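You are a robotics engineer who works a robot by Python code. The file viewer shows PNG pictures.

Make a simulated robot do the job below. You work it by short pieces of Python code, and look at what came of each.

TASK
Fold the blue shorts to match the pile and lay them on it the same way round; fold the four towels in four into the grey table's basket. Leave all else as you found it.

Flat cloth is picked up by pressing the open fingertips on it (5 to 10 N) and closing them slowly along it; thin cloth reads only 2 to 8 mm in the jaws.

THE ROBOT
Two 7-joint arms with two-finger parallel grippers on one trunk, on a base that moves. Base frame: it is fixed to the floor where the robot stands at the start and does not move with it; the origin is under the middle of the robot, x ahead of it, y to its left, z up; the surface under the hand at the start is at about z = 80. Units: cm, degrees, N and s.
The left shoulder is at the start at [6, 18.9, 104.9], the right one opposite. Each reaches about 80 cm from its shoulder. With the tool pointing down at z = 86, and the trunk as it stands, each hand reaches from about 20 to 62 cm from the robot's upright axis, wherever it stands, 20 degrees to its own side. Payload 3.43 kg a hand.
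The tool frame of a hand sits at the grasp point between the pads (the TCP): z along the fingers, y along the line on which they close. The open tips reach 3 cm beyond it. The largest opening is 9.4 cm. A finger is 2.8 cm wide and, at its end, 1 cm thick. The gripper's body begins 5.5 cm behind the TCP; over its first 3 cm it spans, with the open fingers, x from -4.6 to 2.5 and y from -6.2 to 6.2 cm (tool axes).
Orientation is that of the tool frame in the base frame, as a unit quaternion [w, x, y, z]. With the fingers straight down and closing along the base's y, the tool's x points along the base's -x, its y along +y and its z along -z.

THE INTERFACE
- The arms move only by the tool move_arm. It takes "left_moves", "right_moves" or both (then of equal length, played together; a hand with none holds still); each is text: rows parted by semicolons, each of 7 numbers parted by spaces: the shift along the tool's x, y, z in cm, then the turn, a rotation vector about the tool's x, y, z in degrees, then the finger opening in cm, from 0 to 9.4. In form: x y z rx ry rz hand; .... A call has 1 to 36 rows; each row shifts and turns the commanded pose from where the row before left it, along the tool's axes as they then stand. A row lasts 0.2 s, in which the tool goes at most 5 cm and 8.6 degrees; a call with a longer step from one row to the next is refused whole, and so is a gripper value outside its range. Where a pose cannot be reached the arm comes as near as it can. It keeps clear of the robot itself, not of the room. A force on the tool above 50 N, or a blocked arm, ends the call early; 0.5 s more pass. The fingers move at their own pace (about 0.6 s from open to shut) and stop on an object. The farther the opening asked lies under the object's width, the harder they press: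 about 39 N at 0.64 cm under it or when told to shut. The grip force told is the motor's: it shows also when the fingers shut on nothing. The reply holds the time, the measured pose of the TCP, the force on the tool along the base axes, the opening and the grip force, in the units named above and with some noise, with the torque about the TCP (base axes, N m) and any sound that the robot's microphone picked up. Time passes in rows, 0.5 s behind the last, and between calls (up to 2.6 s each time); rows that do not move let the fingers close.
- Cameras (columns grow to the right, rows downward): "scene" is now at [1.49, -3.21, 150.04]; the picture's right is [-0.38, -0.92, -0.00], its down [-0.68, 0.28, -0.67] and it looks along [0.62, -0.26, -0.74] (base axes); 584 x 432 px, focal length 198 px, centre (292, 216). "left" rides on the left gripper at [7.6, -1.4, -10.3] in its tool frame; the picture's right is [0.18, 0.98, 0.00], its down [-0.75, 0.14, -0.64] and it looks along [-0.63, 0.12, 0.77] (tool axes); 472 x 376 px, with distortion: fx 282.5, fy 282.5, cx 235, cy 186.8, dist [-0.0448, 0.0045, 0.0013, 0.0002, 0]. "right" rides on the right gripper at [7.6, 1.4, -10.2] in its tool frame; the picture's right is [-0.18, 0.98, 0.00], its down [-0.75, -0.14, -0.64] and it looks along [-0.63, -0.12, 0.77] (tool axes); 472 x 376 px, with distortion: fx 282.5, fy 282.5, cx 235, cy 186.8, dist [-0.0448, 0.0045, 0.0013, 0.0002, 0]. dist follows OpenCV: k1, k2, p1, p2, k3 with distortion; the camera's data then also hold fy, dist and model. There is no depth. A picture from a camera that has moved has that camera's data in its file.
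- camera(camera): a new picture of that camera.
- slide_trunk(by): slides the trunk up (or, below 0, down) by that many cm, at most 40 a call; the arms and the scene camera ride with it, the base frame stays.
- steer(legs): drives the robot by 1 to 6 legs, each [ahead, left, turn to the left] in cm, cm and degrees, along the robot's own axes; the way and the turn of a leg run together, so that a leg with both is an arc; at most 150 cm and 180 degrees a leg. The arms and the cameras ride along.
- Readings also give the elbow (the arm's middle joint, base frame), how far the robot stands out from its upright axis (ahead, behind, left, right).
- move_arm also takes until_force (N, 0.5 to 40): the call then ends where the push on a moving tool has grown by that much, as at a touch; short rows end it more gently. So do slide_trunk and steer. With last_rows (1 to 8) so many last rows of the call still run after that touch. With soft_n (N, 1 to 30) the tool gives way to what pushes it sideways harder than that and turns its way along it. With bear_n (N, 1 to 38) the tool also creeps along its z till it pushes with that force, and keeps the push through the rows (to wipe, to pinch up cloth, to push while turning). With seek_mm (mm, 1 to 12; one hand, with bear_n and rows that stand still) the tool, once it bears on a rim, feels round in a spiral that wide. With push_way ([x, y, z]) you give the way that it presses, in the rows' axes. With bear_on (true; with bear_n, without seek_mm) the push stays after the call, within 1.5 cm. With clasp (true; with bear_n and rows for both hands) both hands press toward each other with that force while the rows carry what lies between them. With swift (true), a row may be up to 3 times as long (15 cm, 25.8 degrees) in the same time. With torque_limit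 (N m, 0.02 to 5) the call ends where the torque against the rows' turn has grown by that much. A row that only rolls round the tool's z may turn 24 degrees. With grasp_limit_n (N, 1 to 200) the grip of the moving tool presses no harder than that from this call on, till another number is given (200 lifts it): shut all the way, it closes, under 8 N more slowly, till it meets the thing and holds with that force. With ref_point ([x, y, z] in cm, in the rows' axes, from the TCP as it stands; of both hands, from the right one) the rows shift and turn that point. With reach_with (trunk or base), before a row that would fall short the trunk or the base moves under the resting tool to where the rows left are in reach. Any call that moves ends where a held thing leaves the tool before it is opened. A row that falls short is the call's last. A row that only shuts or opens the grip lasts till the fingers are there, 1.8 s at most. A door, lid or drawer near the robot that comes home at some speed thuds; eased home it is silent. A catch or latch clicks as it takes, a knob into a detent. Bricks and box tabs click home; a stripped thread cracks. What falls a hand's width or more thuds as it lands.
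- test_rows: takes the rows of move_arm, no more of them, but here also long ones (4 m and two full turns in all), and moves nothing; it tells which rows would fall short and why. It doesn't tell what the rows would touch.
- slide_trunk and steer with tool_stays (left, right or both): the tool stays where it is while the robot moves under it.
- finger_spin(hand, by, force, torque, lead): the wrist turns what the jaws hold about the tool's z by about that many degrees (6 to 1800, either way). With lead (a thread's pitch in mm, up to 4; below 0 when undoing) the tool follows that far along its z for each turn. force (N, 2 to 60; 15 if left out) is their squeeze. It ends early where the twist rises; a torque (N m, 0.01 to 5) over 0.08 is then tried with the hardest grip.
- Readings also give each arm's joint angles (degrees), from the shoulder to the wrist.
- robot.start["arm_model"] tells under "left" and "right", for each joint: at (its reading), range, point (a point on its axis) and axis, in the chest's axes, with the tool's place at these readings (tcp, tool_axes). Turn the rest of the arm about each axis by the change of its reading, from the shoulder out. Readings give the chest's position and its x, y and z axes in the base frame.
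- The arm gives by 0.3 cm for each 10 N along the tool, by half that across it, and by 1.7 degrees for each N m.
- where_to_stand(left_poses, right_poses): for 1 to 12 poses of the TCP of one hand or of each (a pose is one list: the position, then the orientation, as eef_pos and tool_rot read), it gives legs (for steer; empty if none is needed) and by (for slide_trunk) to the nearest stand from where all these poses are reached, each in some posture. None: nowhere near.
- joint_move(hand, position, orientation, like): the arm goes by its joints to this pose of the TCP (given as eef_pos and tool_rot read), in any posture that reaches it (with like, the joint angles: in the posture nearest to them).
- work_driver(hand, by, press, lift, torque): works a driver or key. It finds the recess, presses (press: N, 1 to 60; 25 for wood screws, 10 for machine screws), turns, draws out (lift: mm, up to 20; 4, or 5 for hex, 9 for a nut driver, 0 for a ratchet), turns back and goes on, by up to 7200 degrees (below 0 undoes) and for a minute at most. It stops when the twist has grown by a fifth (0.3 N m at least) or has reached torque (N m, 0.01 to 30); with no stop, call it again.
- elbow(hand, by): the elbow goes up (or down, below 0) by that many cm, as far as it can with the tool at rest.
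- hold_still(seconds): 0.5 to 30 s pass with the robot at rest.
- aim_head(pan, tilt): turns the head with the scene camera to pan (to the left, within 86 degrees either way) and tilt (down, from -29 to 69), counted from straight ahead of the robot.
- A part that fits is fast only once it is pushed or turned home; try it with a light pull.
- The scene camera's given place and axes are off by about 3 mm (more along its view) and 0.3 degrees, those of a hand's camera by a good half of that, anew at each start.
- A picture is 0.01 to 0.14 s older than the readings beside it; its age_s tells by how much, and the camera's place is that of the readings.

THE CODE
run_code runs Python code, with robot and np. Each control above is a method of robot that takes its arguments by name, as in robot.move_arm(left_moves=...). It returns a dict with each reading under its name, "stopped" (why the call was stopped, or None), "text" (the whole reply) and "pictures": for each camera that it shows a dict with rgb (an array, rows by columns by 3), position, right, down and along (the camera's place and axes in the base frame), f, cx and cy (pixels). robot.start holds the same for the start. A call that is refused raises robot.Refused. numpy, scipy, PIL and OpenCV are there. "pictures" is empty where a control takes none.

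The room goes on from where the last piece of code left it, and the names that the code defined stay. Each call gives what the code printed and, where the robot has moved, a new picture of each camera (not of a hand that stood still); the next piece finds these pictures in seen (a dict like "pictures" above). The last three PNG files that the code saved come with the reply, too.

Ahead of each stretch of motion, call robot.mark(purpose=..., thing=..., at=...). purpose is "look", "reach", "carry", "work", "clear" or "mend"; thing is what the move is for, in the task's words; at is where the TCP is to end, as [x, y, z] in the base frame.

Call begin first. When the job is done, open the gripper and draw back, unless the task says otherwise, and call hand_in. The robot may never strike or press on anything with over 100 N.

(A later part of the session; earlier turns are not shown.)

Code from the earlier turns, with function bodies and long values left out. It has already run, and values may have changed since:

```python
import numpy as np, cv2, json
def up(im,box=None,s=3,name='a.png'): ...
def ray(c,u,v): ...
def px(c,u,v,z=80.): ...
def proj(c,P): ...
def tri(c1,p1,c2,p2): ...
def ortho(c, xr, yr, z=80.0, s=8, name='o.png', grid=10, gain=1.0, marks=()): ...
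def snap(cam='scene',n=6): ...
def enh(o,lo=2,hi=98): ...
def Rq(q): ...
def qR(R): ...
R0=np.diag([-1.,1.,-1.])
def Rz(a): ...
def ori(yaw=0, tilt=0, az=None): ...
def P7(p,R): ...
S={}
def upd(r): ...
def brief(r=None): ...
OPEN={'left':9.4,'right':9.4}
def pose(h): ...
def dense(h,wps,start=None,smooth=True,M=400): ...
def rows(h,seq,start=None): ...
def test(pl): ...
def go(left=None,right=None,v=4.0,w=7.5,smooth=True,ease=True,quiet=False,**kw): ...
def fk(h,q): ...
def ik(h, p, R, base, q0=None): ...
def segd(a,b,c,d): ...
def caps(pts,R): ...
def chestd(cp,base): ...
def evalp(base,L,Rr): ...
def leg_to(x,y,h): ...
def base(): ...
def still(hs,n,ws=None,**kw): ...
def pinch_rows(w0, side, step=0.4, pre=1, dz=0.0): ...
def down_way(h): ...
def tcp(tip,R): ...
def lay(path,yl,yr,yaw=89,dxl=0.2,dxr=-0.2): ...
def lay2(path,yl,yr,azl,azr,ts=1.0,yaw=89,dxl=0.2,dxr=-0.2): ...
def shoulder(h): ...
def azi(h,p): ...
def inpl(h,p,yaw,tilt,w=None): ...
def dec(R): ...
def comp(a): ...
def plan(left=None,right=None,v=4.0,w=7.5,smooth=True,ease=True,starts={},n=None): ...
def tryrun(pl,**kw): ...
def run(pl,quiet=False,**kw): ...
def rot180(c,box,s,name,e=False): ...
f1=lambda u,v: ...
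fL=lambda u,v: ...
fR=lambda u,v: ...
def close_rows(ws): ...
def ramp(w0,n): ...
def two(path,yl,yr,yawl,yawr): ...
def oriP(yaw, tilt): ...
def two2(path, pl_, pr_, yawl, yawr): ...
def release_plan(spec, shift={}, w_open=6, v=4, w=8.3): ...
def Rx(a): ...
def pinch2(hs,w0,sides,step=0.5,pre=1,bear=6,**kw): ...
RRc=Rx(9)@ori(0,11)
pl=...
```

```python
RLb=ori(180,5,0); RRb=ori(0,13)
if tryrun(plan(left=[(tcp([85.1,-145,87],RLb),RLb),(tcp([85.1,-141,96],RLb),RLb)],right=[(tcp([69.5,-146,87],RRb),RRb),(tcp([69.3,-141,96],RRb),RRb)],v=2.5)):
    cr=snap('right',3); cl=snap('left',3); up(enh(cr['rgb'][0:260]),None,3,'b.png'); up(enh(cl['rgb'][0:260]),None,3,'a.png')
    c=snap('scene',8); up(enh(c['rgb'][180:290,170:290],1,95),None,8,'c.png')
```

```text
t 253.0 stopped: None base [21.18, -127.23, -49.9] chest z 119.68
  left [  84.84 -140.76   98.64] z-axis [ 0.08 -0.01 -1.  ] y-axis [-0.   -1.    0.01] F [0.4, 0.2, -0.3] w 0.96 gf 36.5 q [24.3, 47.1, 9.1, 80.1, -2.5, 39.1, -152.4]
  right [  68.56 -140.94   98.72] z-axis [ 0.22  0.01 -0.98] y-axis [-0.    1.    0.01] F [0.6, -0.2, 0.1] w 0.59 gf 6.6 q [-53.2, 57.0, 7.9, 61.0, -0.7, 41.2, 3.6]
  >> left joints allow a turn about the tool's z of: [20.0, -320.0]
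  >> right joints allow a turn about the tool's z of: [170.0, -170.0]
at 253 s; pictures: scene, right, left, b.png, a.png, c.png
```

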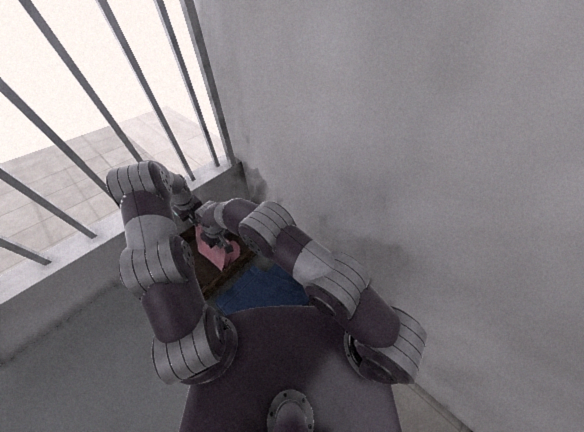

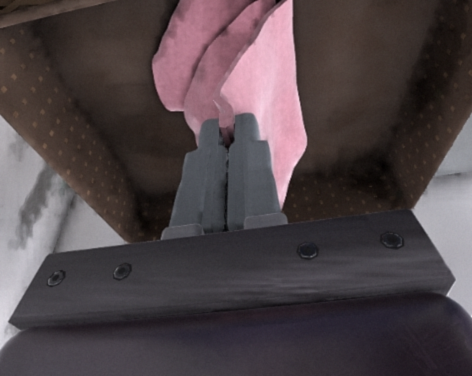

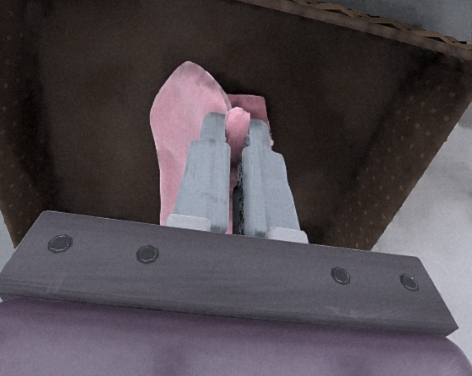

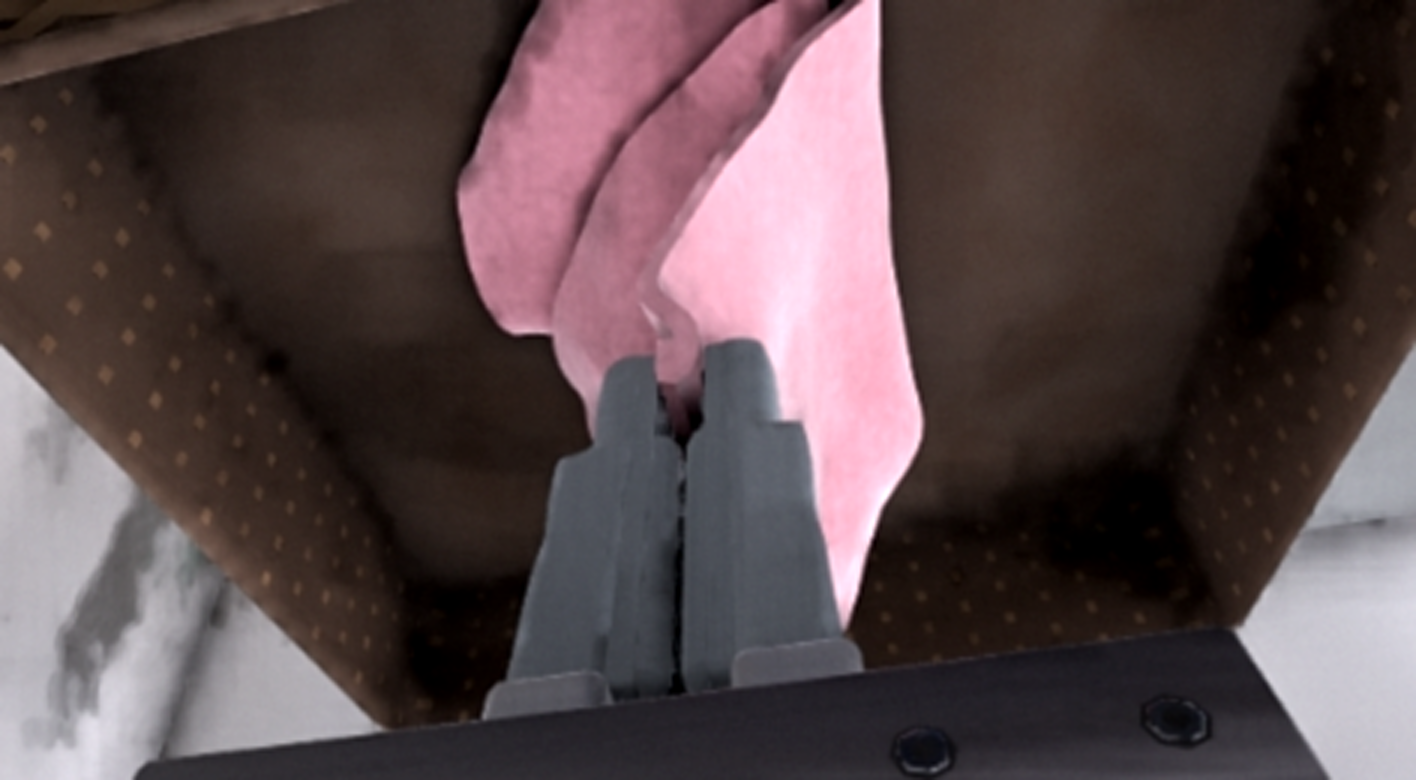

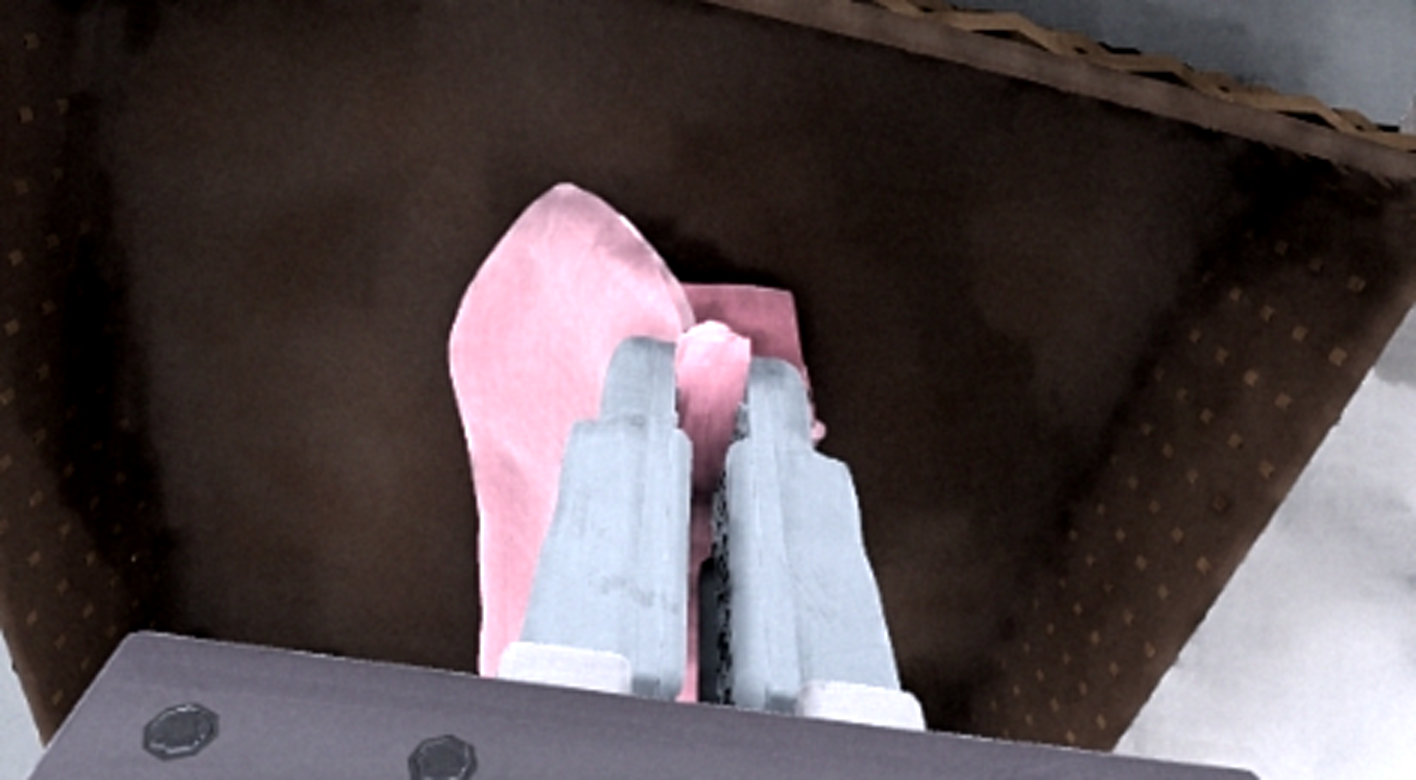

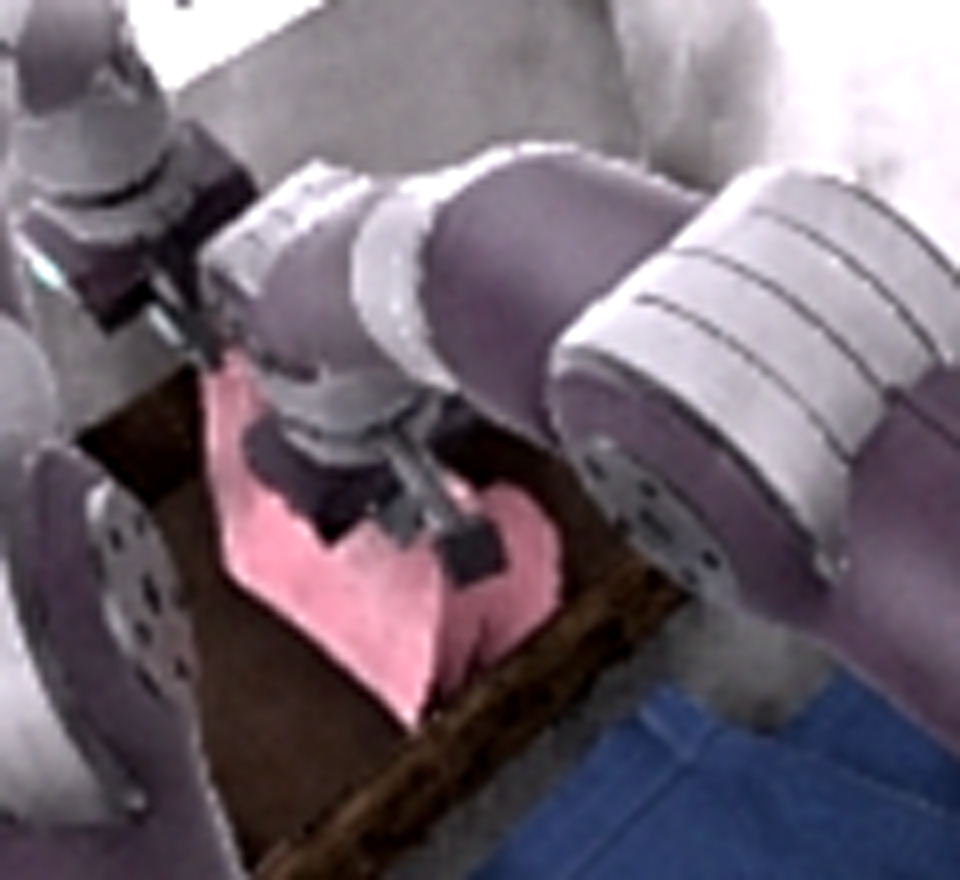

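```python
RLb=ori(180,13,-25); RRb=ori(0,22,-12)
if tryrun(plan(left=[(tcp([85.1,-146,110.5],RLb),RLb)],right=[(tcp([69.2,-146,110.5],RRb),RRb)],v=3)):
    cr=snap('right',3); cl=snap('left',3); up(enh(cr['rgb'][0:260]),None,2,'b.png'); up(enh(cl['rgb'][0:260]),None,2,'a.png')
    c=snap('scene',8); up(enh(c['rgb'][170:290,170:290],1,95),None,8,'c.png')
```

```text
t 255.1 stopped: None base [21.18, -127.23, -49.9] chest z 119.68
  left [  84.46 -145.75  113.43] z-axis [ 0.21 -0.09 -0.97] y-axis [-0.01 -1.    0.09] F [0.2, -0.4, -0.4] w 0.96 gf 37.1 q [19.2, 34.1, 3.5, 80.6, -2.3, 48.5, -147.6]
  right [  68.11 -145.78  113.39] z-axis [ 0.37 -0.08 -0.93] y-axis [ 0.01  1.   -0.08] F [1.0, 0.0, -0.1] w 0.59 gf 6.5 q [-49.9, 38.4, 6.7, 70.3, -6.6, 42.8, 3.5]
  >> left joints allow a turn about the tool's z of: [20.0, -320.0]
  >> right joints allow a turn about the tool's z of: [160.0, -170.0]
at 256 s; pictures: scene, right, left, b.png, a.png, c.png
```

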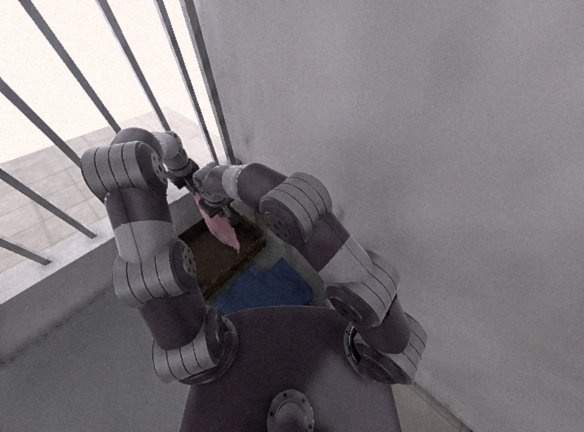

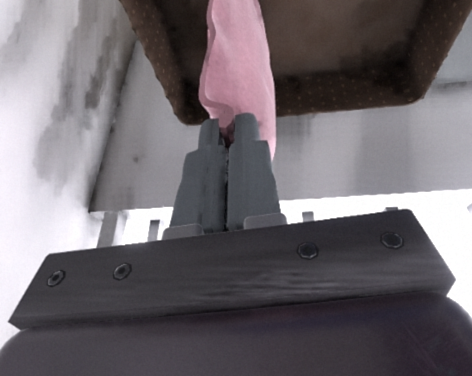

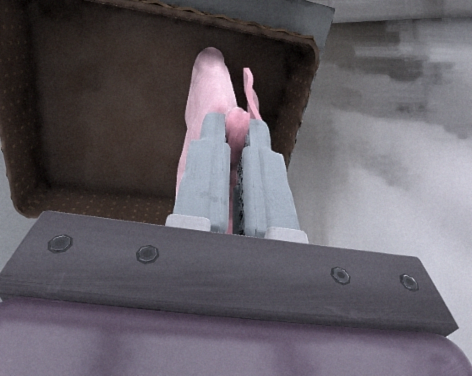

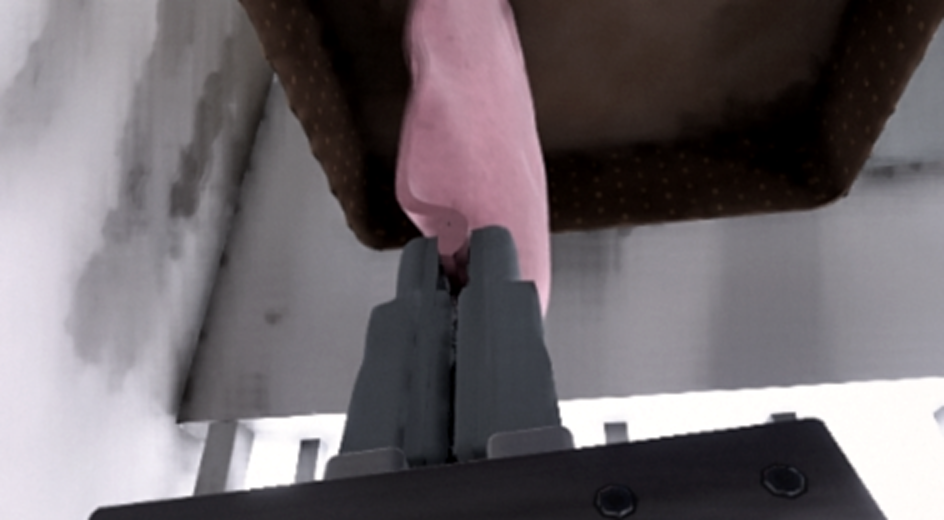

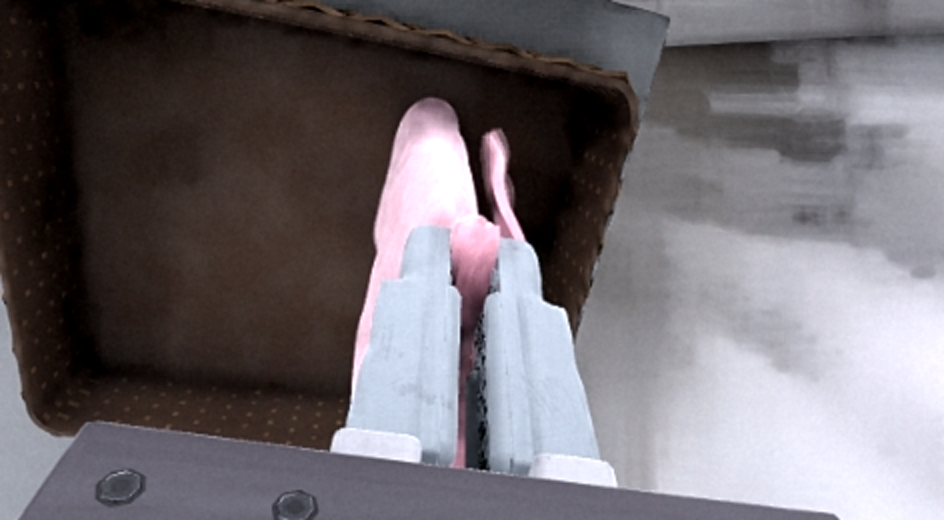

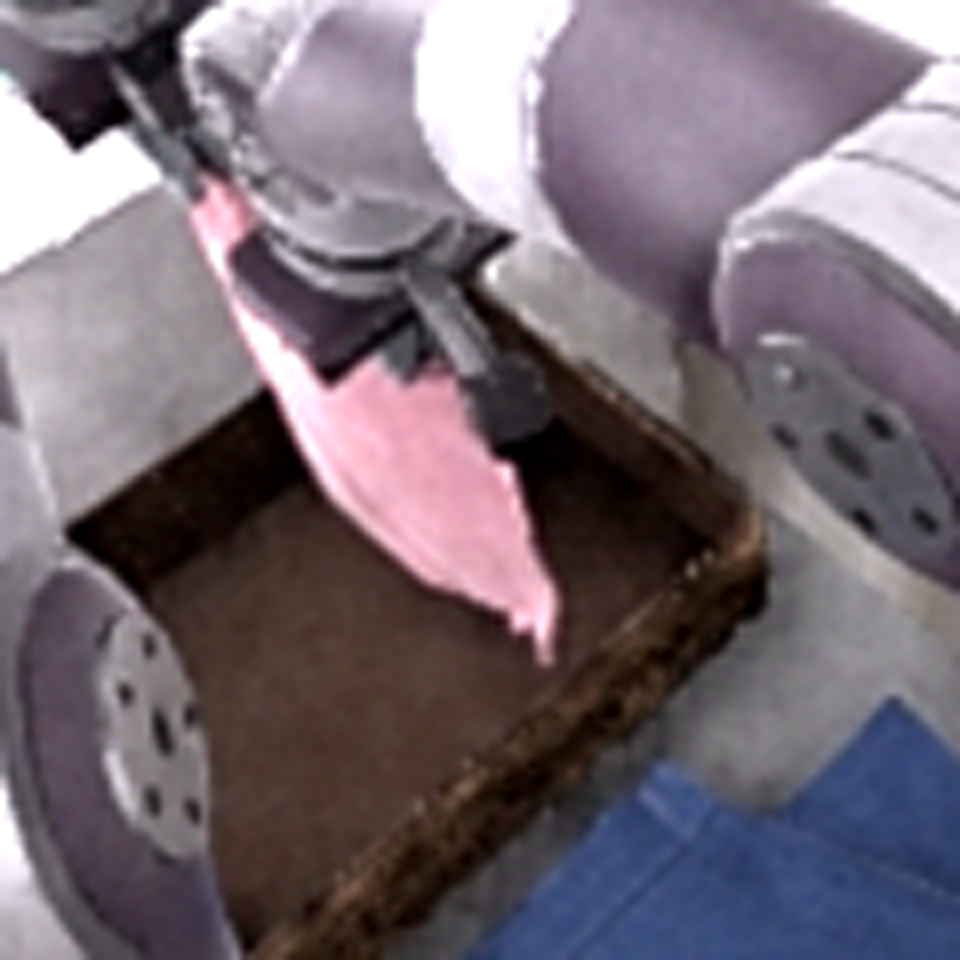

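```python
def nf(path,xl,xr):
    # rows: y, z, lean of far hand, lean of near hand, roll (tips toward -y)
    L=[];Rr=[]
    for y,z,tl,tr,ro in path:
        R=Rx(-ro)@ori(180,tl,0); L.append((tcp([xl,y,z],R),R)); R=Rx(-ro)@ori(0,tr,0); Rr.append((tcp([xr,y,z],R),R))
    return L,Rr
robot.mark(purpose="work",thing="fold the pink towel in four in the basket",at=[84.3,-137,98.5])
L,Rr=nf([(-153.5,110.3,13,23,12),(-152.5,107.5,12,22,12),(-146,103,9,19,8),(-140,98,6,16,3),(-137.5,95.5,5,14,0)],84.6,68.8)
if tryrun(plan(left=L,right=Rr,v=2.2)):
    cr=snap('right',3); cl=snap('left',3); up(enh(cr['rgb'][0:260]),None,2,'b.png'); up(enh(cl['rgb'][0:260]),None,2,'a.png')
    ortho(cl,(60,92),(-160,-125),z=81.8,s=20,name='o.png',grid=2,gain=1.5)
```

```text
t 260.1 stopped: None base [21.18, -127.23, -49.9] chest z 119.68
  left [  84.2  -137.47   98.47] z-axis [ 0.08 -0.   -1.  ] y-axis [-0.01 -1.    0.  ] F [0.1, -0.4, -0.2] w 0.9 gf 33.9 q [27.5, 43.0, 12.8, 83.6, -3.0, 36.1, -155.4]
  right [  68.   -137.46   98.24] z-axis [ 0.24 -0.   -0.97] y-axis [-0.  1. -0.] F [0.7, 0.2, 0.4] w 0.59 gf 6.7 q [-57.2, 55.4, 10.3, 61.9, -2.8, 38.5, 9.0]
  >> left joints allow a turn about the tool's z of: [10.0, -320.0]
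  >> right joints allow a turn about the tool's z of: [160.0, -180.0]
at 260 s; pictures: scene, right, left, b.png, a.png, o.png
```

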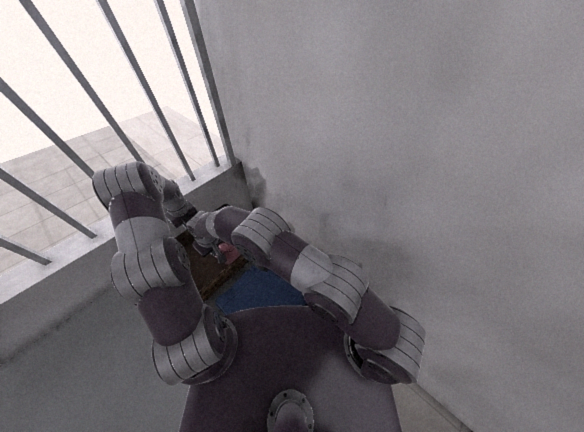

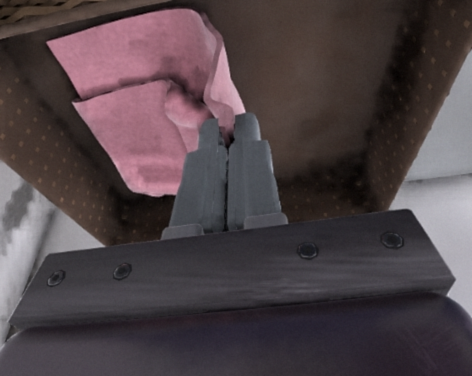

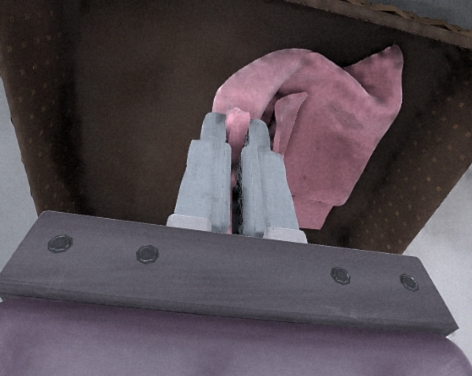

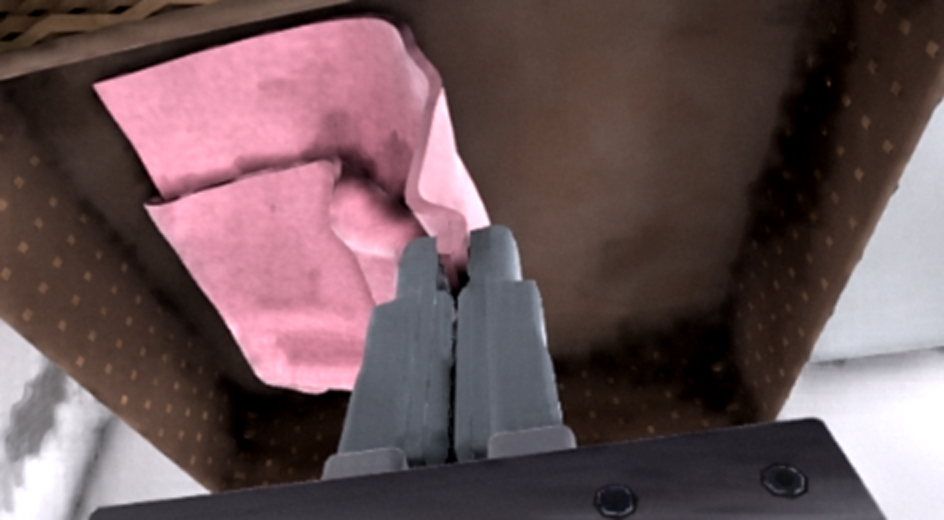

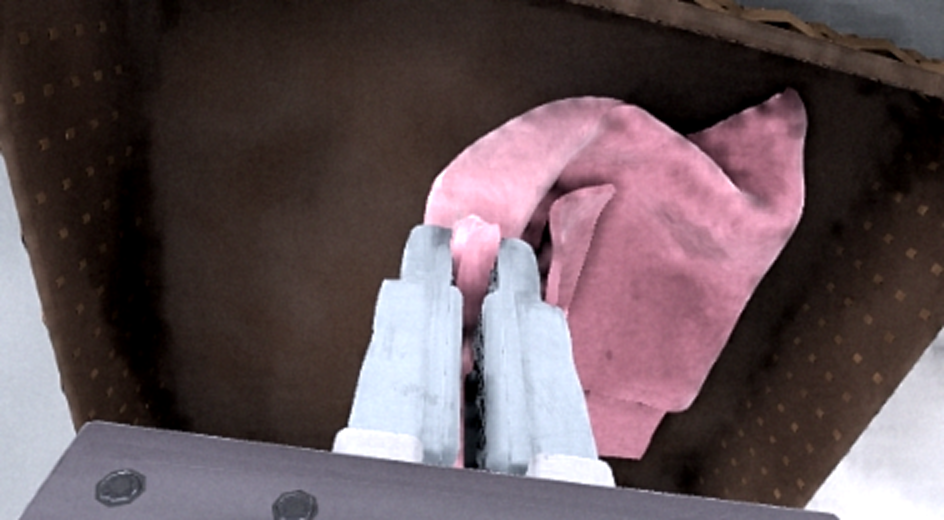

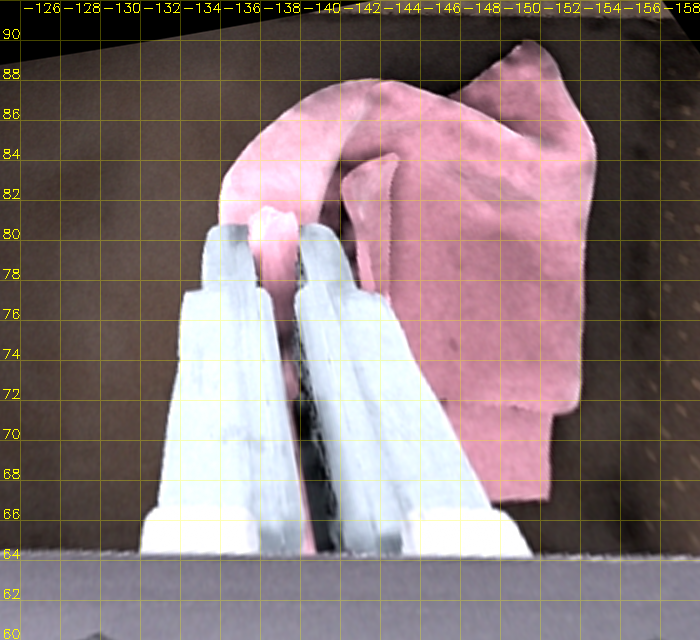

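```python
robot.mark(purpose="mend",thing="take the pink towel back to the table",at=[80,-133,124])
RLb=ori(180,24,-15); RRb=ori(0,31,-5)
ok=tryrun(plan(left=[(tcp([84.6,-140,110],ori(180,13,-10)),ori(180,13,-10)),(tcp([82,-138,121],RLb),RLb)],right=[(tcp([68.8,-140,110],ori(0,22,0)),ori(0,22,0)),(tcp([66.2,-138,121],RRb),RRb)],v=3.5))
if ok:
    upd(robot.steer(legs=[leg_to(4,-88,-0.8)])); brief()
```

```text
t 262.6 stopped: None base [21.18, -127.23, -49.9] chest z 119.66
  left [  80.82 -137.63  123.75] z-axis [ 0.4  -0.11 -0.91] y-axis [-0.02 -0.99  0.11] F [-0.6, -0.7, -0.3] w 0.9 gf 35.0 q [24.4, 9.4, 5.8, 97.4, -6.5, 43.8, -150.5]
  right [  64.72 -137.9   123.59] z-axis [ 0.51 -0.05 -0.86] y-axis [ 0.01  1.   -0.05] F [1.4, 0.4, 0.2] w 0.59 gf 6.6 q [-59.2, 22.6, 7.4, 78.0, -10.8, 42.4, 15.3]
  >> left joints allow a turn about the tool's z of: [20.0, -320.0]
  >> right joints allow a turn about the tool's z of: [150.0, -180.0]
t 265.7 stopped: None base [4.36, -87.75, -1.7] chest z 119.67
  left [ 51.51 -50.14 123.76] z-axis [ 0.34  0.23 -0.91] y-axis [ 0.73 -0.68  0.11] F [0.3, -1.2, -0.1] w 0.81 gf 31.1 q [24.3, 9.5, 5.7, 97.4, -6.4, 43.7, -150.5]
  right [ 40.92 -62.38 123.54] z-axis [ 0.38  0.35 -0.86] y-axis [-0.74  0.67 -0.05] F [0.9, 1.2, 0.1] w 0.59 gf 6.5 q [-59.4, 22.4, 7.6, 78.3, -11.2, 42.0, 15.8]
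at 266 s; pictures: scene, right, left
```

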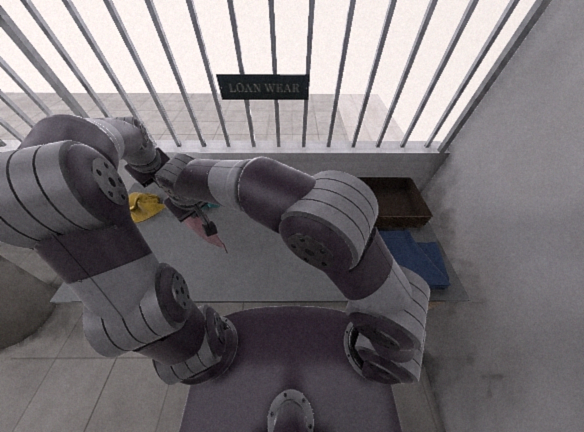

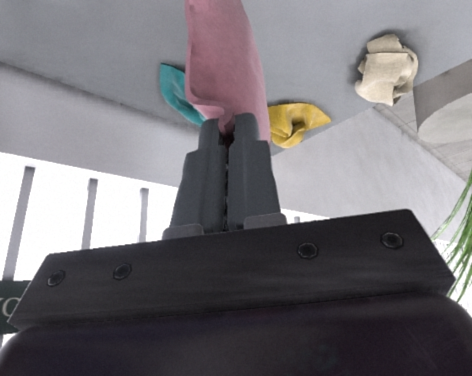

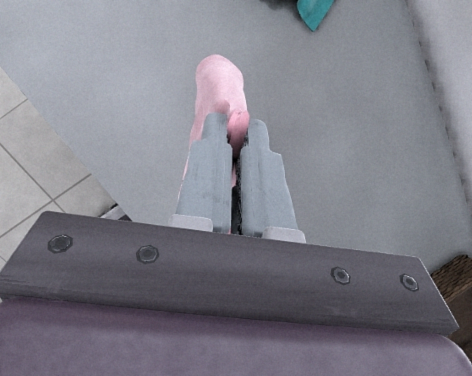

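```python
robot.mark(purpose="mend",thing="lay the pink towel out again",at=[63,-91,85.5])
u=np.array([np.cos(np.radians(55)),np.sin(np.radians(55)),0])*15.8
L=[];Rr=[]
for p,tl,tr in (([38,-69.5,110],10,22),([43,-73.5,104],9,19),([54,-82.5,93],12,17),([63.5,-90.5,82.8],18,20)):
    p=np.array(p); R=ori(55,tr,35); Rr.append((tcp(p,R),R)); R=ori(-125,tl,0); L.append((tcp(p+u,R),R))
if tryrun(plan(left=L,right=Rr,v=3.2)):
    c=snap('scene',8); ortho(c,(25,90),(-110,-50),z=80.6,s=14,name='o.png',grid=5,gain=1.5)
```

```text
t 270.9 stopped: None base [4.35, -87.75, -1.7] chest z 119.66
  left [ 71.75 -77.64  85.71] z-axis [ 0.3   0.   -0.95] y-axis [ 0.78 -0.57  0.25] F [0.1, -0.4, 0.1] w 0.81 gf 31.3 q [-7.4, 81.5, 4.5, 42.9, -5.3, 33.6, -111.9]
  right [ 62.72 -91.    85.64] z-axis [ 0.28  0.2  -0.94] y-axis [-0.8   0.58 -0.12] F [0.4, 0.6, 0.5] w 0.59 gf 6.5 q [-15.7, 61.3, 23.7, 60.2, 24.7, 17.2, -63.6]
  >> left joints allow a turn about the tool's z of: [60.0, -280.0]
  >> right joints allow a turn about the tool's z of: [240.0, -110.0]
at 271 s; pictures: scene, right, left, o.png
```

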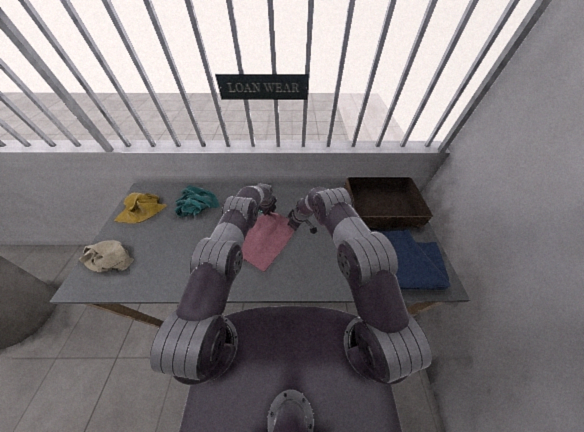

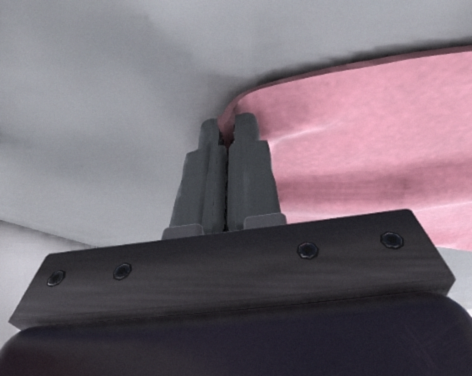

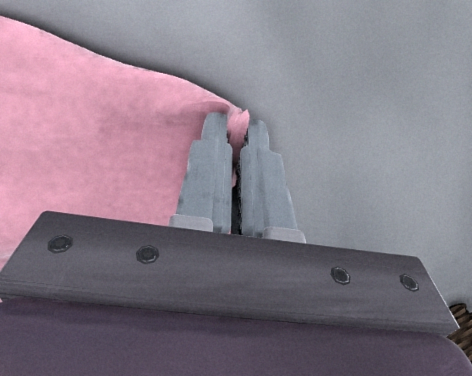

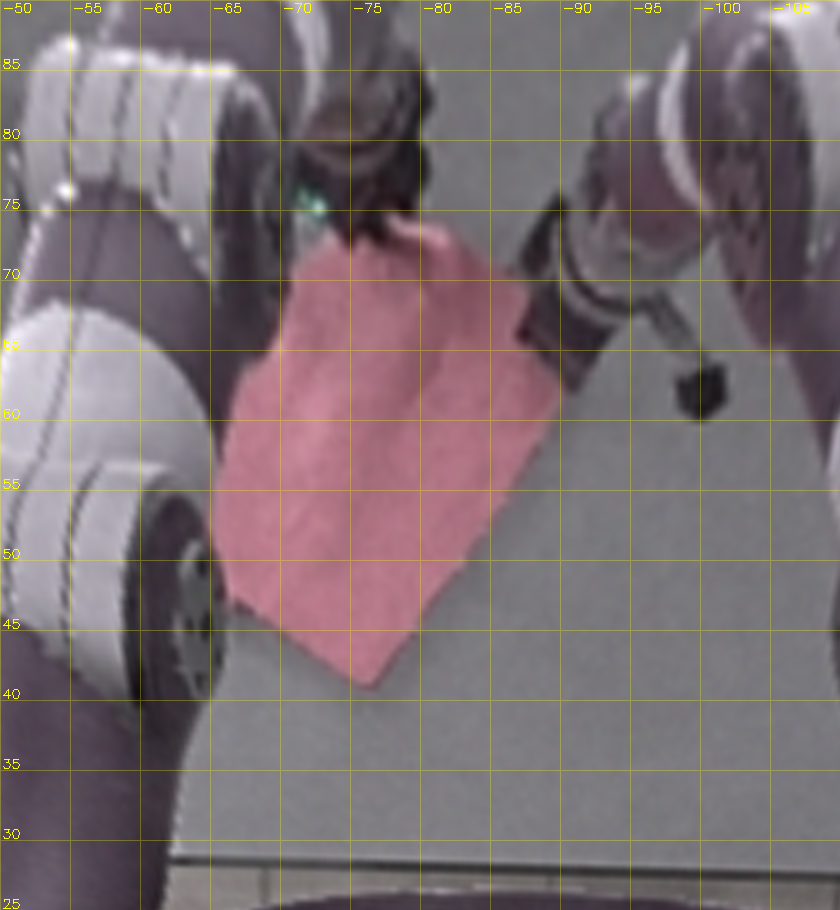

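```python
robot.mark(purpose="mend",thing="the pink towel's short-side corners",at=[42.5,-76,90])
pL,RL_=pose('left'); pR,RR_=pose('right')
a=release_plan(dict(left=[(pL+[-1,0,5],ori(-122,14,0),5),([57,-74,95],ori(-80,5,0),4.5),([43,-75.5,91],ori(-35,0),4.2)],right=[(pR+[0,0,4],ori(58,17,30),5),([63,-91,92],ori(100,10,0),4.5),([63.3,-90.5,91],ori(145,7,-35),4.2)]),w_open=5,v=4.5)
tryrun(a)
cl=snap('left',3); cr=snap('right',3)
ortho(cl,(32,56),(-90,-62),z=80.4,s=26,name='o.png',grid=2,gain=1.2,marks=[pose('left')[0]])
ortho(cr,(52,76),(-102,-76),z=80.4,s=26,name='b.png',grid=2,gain=1.2,marks=[pose('right')[0]])
```

```text
t 274.8 stopped: None base [4.36, -87.75, -1.7] chest z 119.68
  left [ 42.97 -75.38  90.88] z-axis [ 0.  0. -1.] y-axis [0.58 0.82 0.  ] F [0.2, 0.3, 0.1] w 4.12 gf 0.0 q [-9.6, 30.7, 32.6, 105.6, -0.7, 10.8, -23.2]
  right [ 63.35 -90.52  90.97] z-axis [ 0.1  -0.07 -0.99] y-axis [-0.57 -0.82 -0.  ] F [0.3, -0.1, 0.2] w 4.37 gf 0.0 q [-20.7, 68.1, 9.2, 51.6, -7.8, 47.0, -120.9]
  >> left joints allow a turn about the tool's z of: [150.0, -190.0]
  >> right joints allow a turn about the tool's z of: [290.0, -50.0]
at 275 s; pictures: scene, right, left, o.png, b.png
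```

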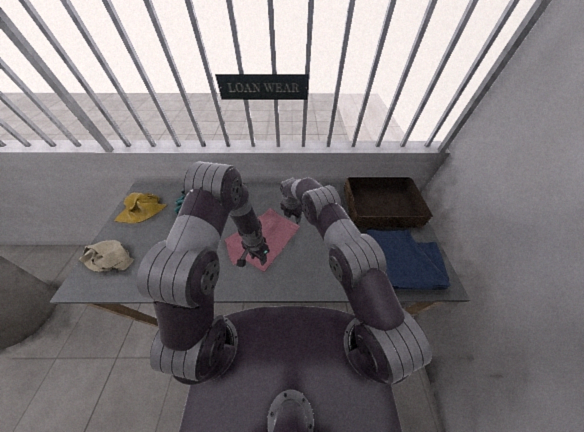

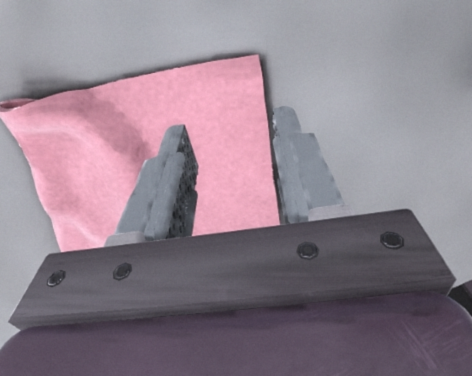

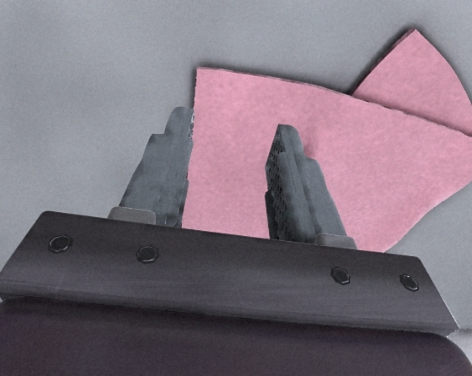

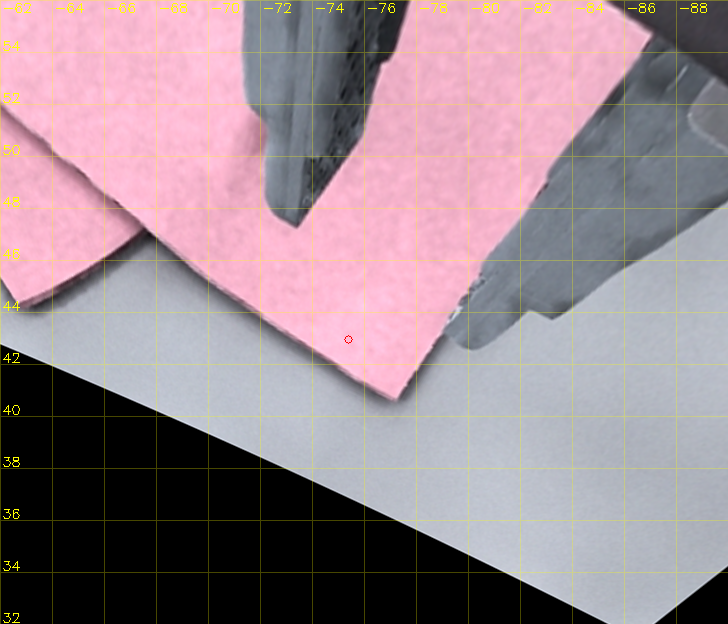

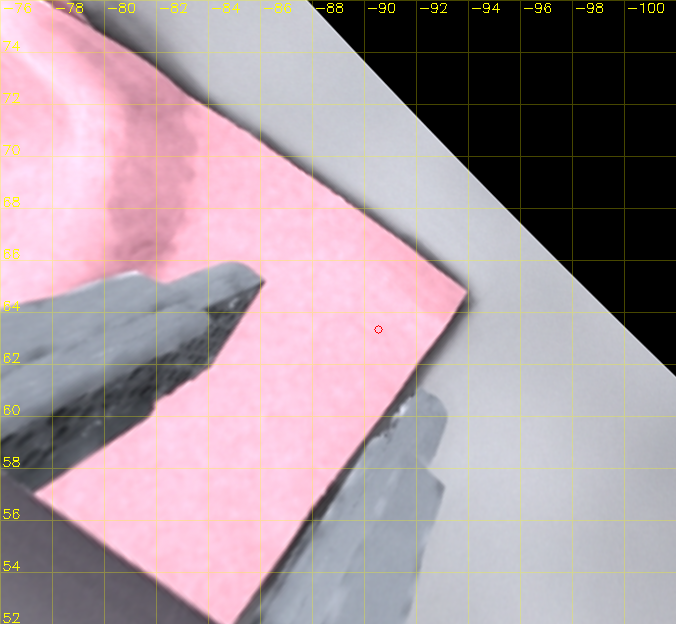

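```python
def lean(R,deg,n):
    az=np.degrees(np.arctan2(n[1],n[0])); return ori(0,deg,az)@R0.T@R
def edge_targets(cl_,cr_,n,yawl,yawr,tl=0,tr=0,inset=1.5,depth=1.8,z=81.1):
    cl_=np.array([*cl_[:2],0.]); cr_=np.array([*cr_[:2],0.]); e=(cr_-cl_)/np.linalg.norm(cr_-cl_); n=np.array([*n[:2],0.]); n=n-e*(n@e); n/=np.linalg.norm(n)
    out={}
    for h,c_,sg,yw,t in(('left',cl_,1,yawl,tl),('right',cr_,-1,yawr,tr)):
        R=lean(oriP(yw,t),3,n); p=c_+sg*e*inset+n*depth; p[2]=z
        out[h]=(tcp(p,R),R,int(np.sign(R[:,1]@n)))
    return out
T=edge_targets((40.6,-77.3),(64.7,-94.0),(0.57,0.82),-34.7,145.3,tl=5,tr=-7)
robot.mark(purpose="reach",thing="the pink towel's short-side corners",at=[float(x) for x in T['left'][0]])
if tryrun(plan(left=[(T['left'][0],T['left'][1],4.2)],right=[(T['right'][0],T['right'][1],4.2)],v=3),quiet=True):
    pinch2(['left','right'],4.2,[T['left'][2],T['right'][2]],pre=6)
```

```text
t 279.3 stopped: None base [4.35, -87.76, -1.7] chest z 119.68
  left [ 43.59 -75.33  83.74] z-axis [ 0.11 -0.01 -0.99] y-axis [0.57 0.82 0.05] F [0.0, -1.1, 6.5] w 0.74 gf 9.9 q [-9.4, 38.2, 43.6, 95.0, 6.9, -3.2, -30.6]
  right [ 65.14 -90.2   83.74] z-axis [ 0.13 -0.03 -0.99] y-axis [-0.57 -0.82 -0.05] F [-0.8, -1.5, 6.0] w 0.68 gf 8.9 q [-19.8, 85.1, 4.5, 37.5, -5.3, 46.5, -123.3]
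  >> left joints allow a turn about the tool's z of: [140.0, -360.0]
  >> right joints allow a turn about the tool's z of: [290.0, -40.0]
at 279 s; pictures: scene, right, left
```

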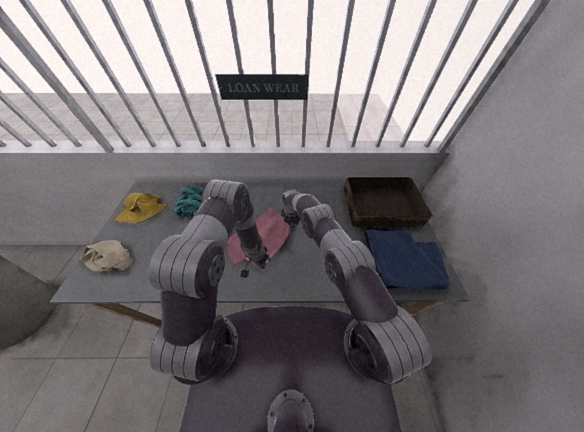

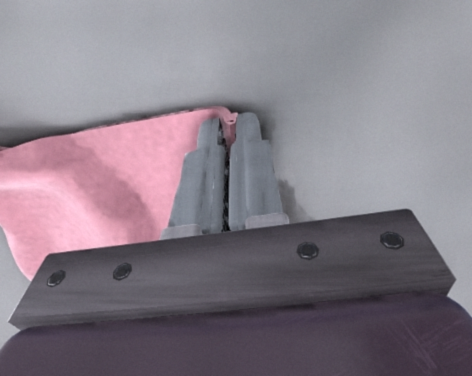

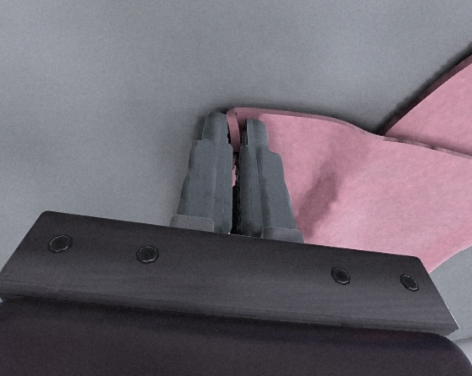

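```python
def pairpath(path,sep,offl=-180,offr=0):
    # rows: x, y, z of the middle between the tips, direction right->left, lean, lean azimuth
    L=[];Rr=[]
    for x,y,z,d,tl,az in path:
        u=np.array([np.cos(np.radians(d)),np.sin(np.radians(d)),0])*sep/2; c_=np.array([x,y,z])
        R=ori(d+offl,tl,az); L.append((tcp(c_+u,R),R)); R=ori(d+offr,tl,az); Rr.append((tcp(c_-u,R),R))
    return L,Rr
def tips(): return [pose(h)[0]+3*pose(h)[1][:,2] for h in('left','right')]
a,b=tips(); sep=np.linalg.norm(a-b); print(sep,(a+b)/2)
robot.mark(purpose="work",thing="fold the pink towel in half",at=[37,-75,101.5])
L,Rr=pairpath([(55,-82.5,88,143,7,-10),(57,-83,98,128,13,-5),(60,-85,109,110,21,0),(64,-87,119,95,29,0),(67,-88,121.5,90,32,0),(65,-88,117,90,29,0),(56,-88,110,90,20,0),(46,-88,103,90,9,0),(37.5,-88,98.5,90,-2,0)],sep)
if tryrun(plan(left=L,right=Rr,v=3.3)):
    c=snap('scene',8); ortho(c,(25,85),(-118,-58),z=80.4,s=14,name='o.png',grid=5,gain=1.5)
```

```text
26.260335918343007 [ 54.7212533  -82.83004642  80.76219885]
t 285.3 stopped: None base [4.35, -87.75, -1.7] chest z 120.03
  left [ 37.71 -74.87 101.26] z-axis [-0.04 -0.   -1.  ] y-axis [ 1.   -0.   -0.04] F [0.6, -0.7, -0.1] w 0.28 gf 39.2 q [-10.1, 11.9, 25.3, 122.9, 1.2, 21.7, -79.5]
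  right [  37.65 -101.16  101.22] z-axis [-0.03  0.01 -1.  ] y-axis [-1.    0.    0.03] F [-0.1, 0.9, -0.2] w 0.59 gf 5.2 q [-12.8, 6.5, 35.7, 114.4, 1.5, 25.1, -80.1]
  >> left joints allow a turn about the tool's z of: [90.0, -250.0]
  >> right joints allow a turn about the tool's z of: [250.0, -90.0]
at 286 s; pictures: scene, right, left, o.png
```

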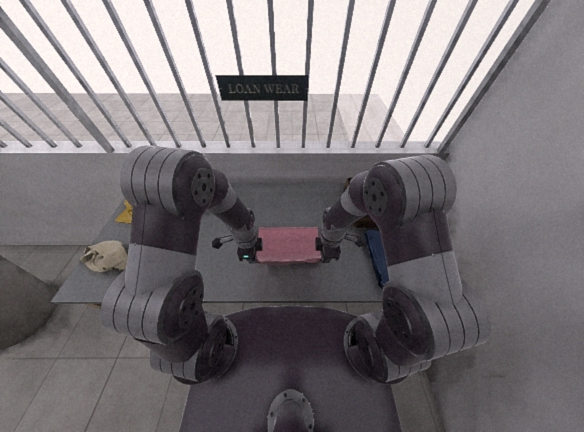

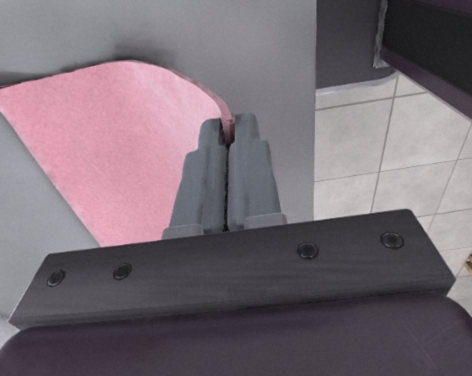

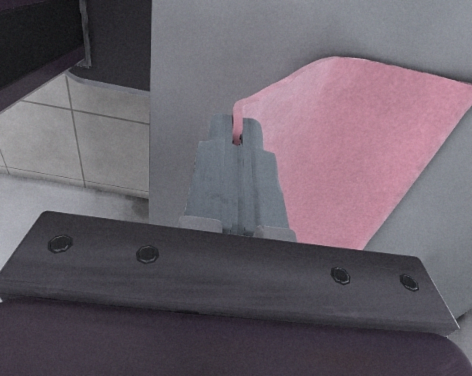

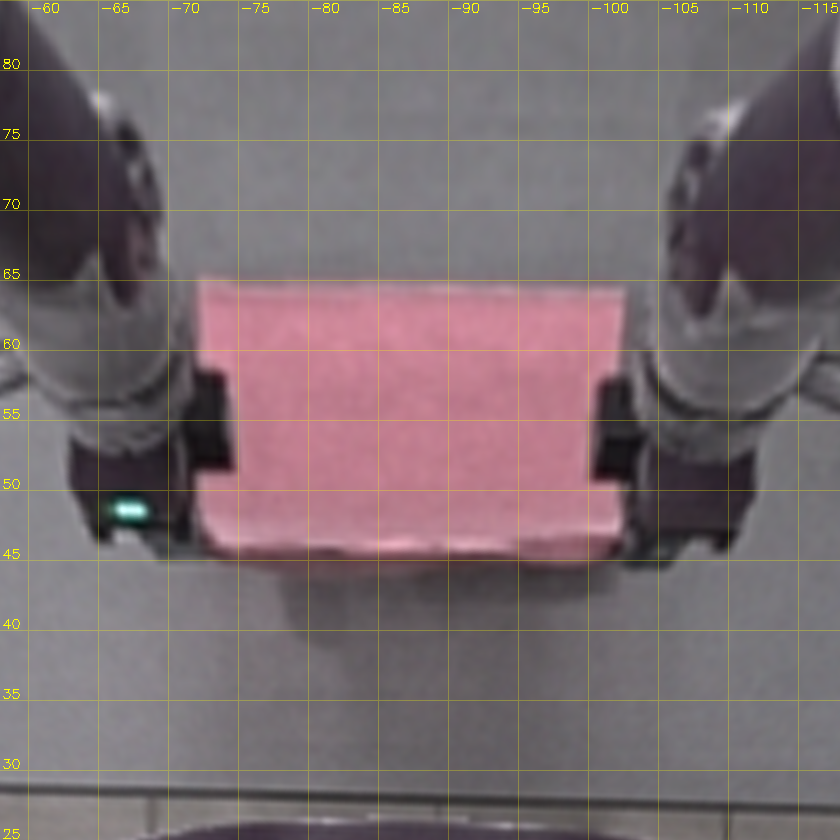

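```python
cl=snap('left',2); cr=snap('right',2); print(px(cl,471,84,80.4),px(cl,362,250,80.4),px(cr,0,89,80.4),px(cr,100,247,80.4))
L,Rr=pairpath([(45,-87.8,97,89.5,0,0),(54,-87.6,92,88.5,1,0),(59.8,-87.5,86,87.3,1,0),(61.9,-87.5,82.3,86.8,0,0)],sep)
if tryrun(plan(left=L,right=Rr,v=2.6)):
    cl=snap('left',2); cr=snap('right',2)
```

```text
[ 63.22127075 -72.84194145  80.4       ] [  64.6700125  -102.19790334   80.4       ] [  63.29836811 -102.58322349   80.4       ] [ 65.70716072 -74.61195453  80.4       ]
t 289.2 stopped: None base [4.35, -87.75, -1.7] chest z 120.03
  left [ 62.61 -74.29  85.37] z-axis [ 0.  0. -1.] y-axis [ 1.   -0.05 -0.  ] F [0.0, -0.3, 2.4] w 0.28 gf 39.5 q [-4.1, 71.6, 9.8, 57.2, -0.1, 41.2, -87.2]
  right [  61.08 -100.56   85.3 ] z-axis [-0.   -0.01 -1.  ] y-axis [-1.    0.05  0.  ] F [0.3, 0.6, 0.4] w 0.59 gf 5.0 q [-8.8, 68.1, 17.6, 52.2, -0.5, 42.2, -79.4]
  >> left joints allow a turn about the tool's z of: [80.0, -260.0]
  >> right joints allow a turn about the tool's z of: [250.0, -90.0]
at 289 s; pictures: scene, right, left
```

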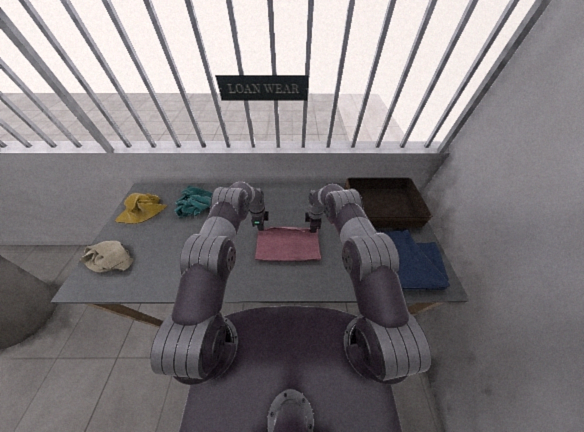

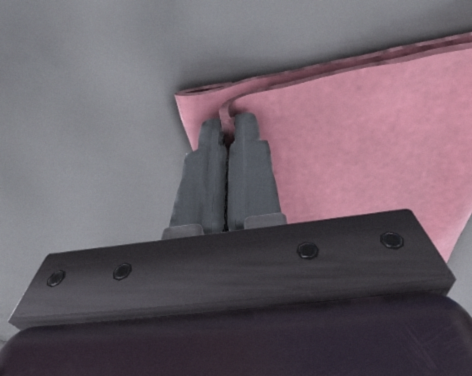

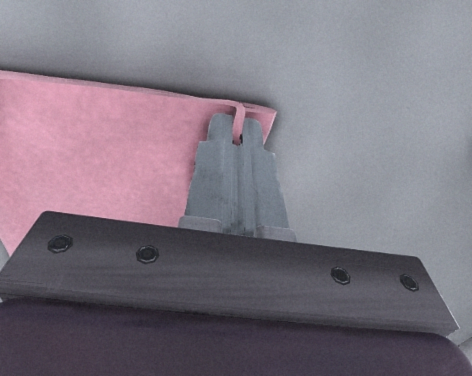

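```python
pL,RL_=pose('left'); pR,RR_=pose('right')
RLb=ori(-181,5,0); RRb=ori(-1,14,0)
print(evalp(base(),(tcp([62.3,-87.6,81.5],RLb),RLb),(tcp([46.5,-87.4,81.5],RRb),RRb)))
robot.mark(purpose="reach",thing="the pink towel's middle line",at=[62,-87.6,91])
a=release_plan(dict(left=[(pL+[0.8,0,4],ori(-95,1,0),6),([62.5,-80,93],ori(-140,4,0),7),(tcp([62.3,-87.7,88],RLb),RLb,8)],right=[(pR+[0.8,0,4],ori(85,1,0),6),([52,-96,93],ori(42,7,0),7),(tcp([46.5,-87.4,88],RRb),RRb,8)]),shift=dict(left=[0.6,0,0.5],right=[0.6,0,0.5]))
if tryrun(a):
    cl=snap('left',3); cr=snap('right',3)
    ortho(cl,(40,70),(-108,-68),z=80.8,s=20,name='o.png',grid=2,gain=1.1,marks=tips()); ortho(cr,(40,70),(-108,-68),z=80.8,s=20,name='b.png',grid=2,gain=1.1,marks=tips())
```

```text
(np.float64(0.0), np.float64(0.0), np.float64(1.1), np.float64(12.0))
t 293.4 stopped: None base [4.35, -87.75, -1.7] chest z 120.01
  left [ 62.02 -87.69  90.82] z-axis [ 0.08  0.   -1.  ] y-axis [-0.02 -1.   -0.  ] F [0.6, 0.5, 0.3] w 7.97 gf 0.2 q [-19.0, 65.4, 9.4, 58.7, -2.5, 42.1, -158.5]
  right [ 45.79 -87.47  90.91] z-axis [ 0.24  0.01 -0.97] y-axis [0.02 1.   0.01] F [0.6, 0.4, 0.1] w 8.0 gf 0.1 q [-33.6, 22.0, 57.7, 76.3, -31.1, 13.7, 62.6]
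  >> left joints allow a turn about the tool's z of: [10.0, -330.0]
  >> right joints allow a turn about the tool's z of: [120.0, -300.0]
at 293 s; pictures: scene, right, left, o.png, b.png
```

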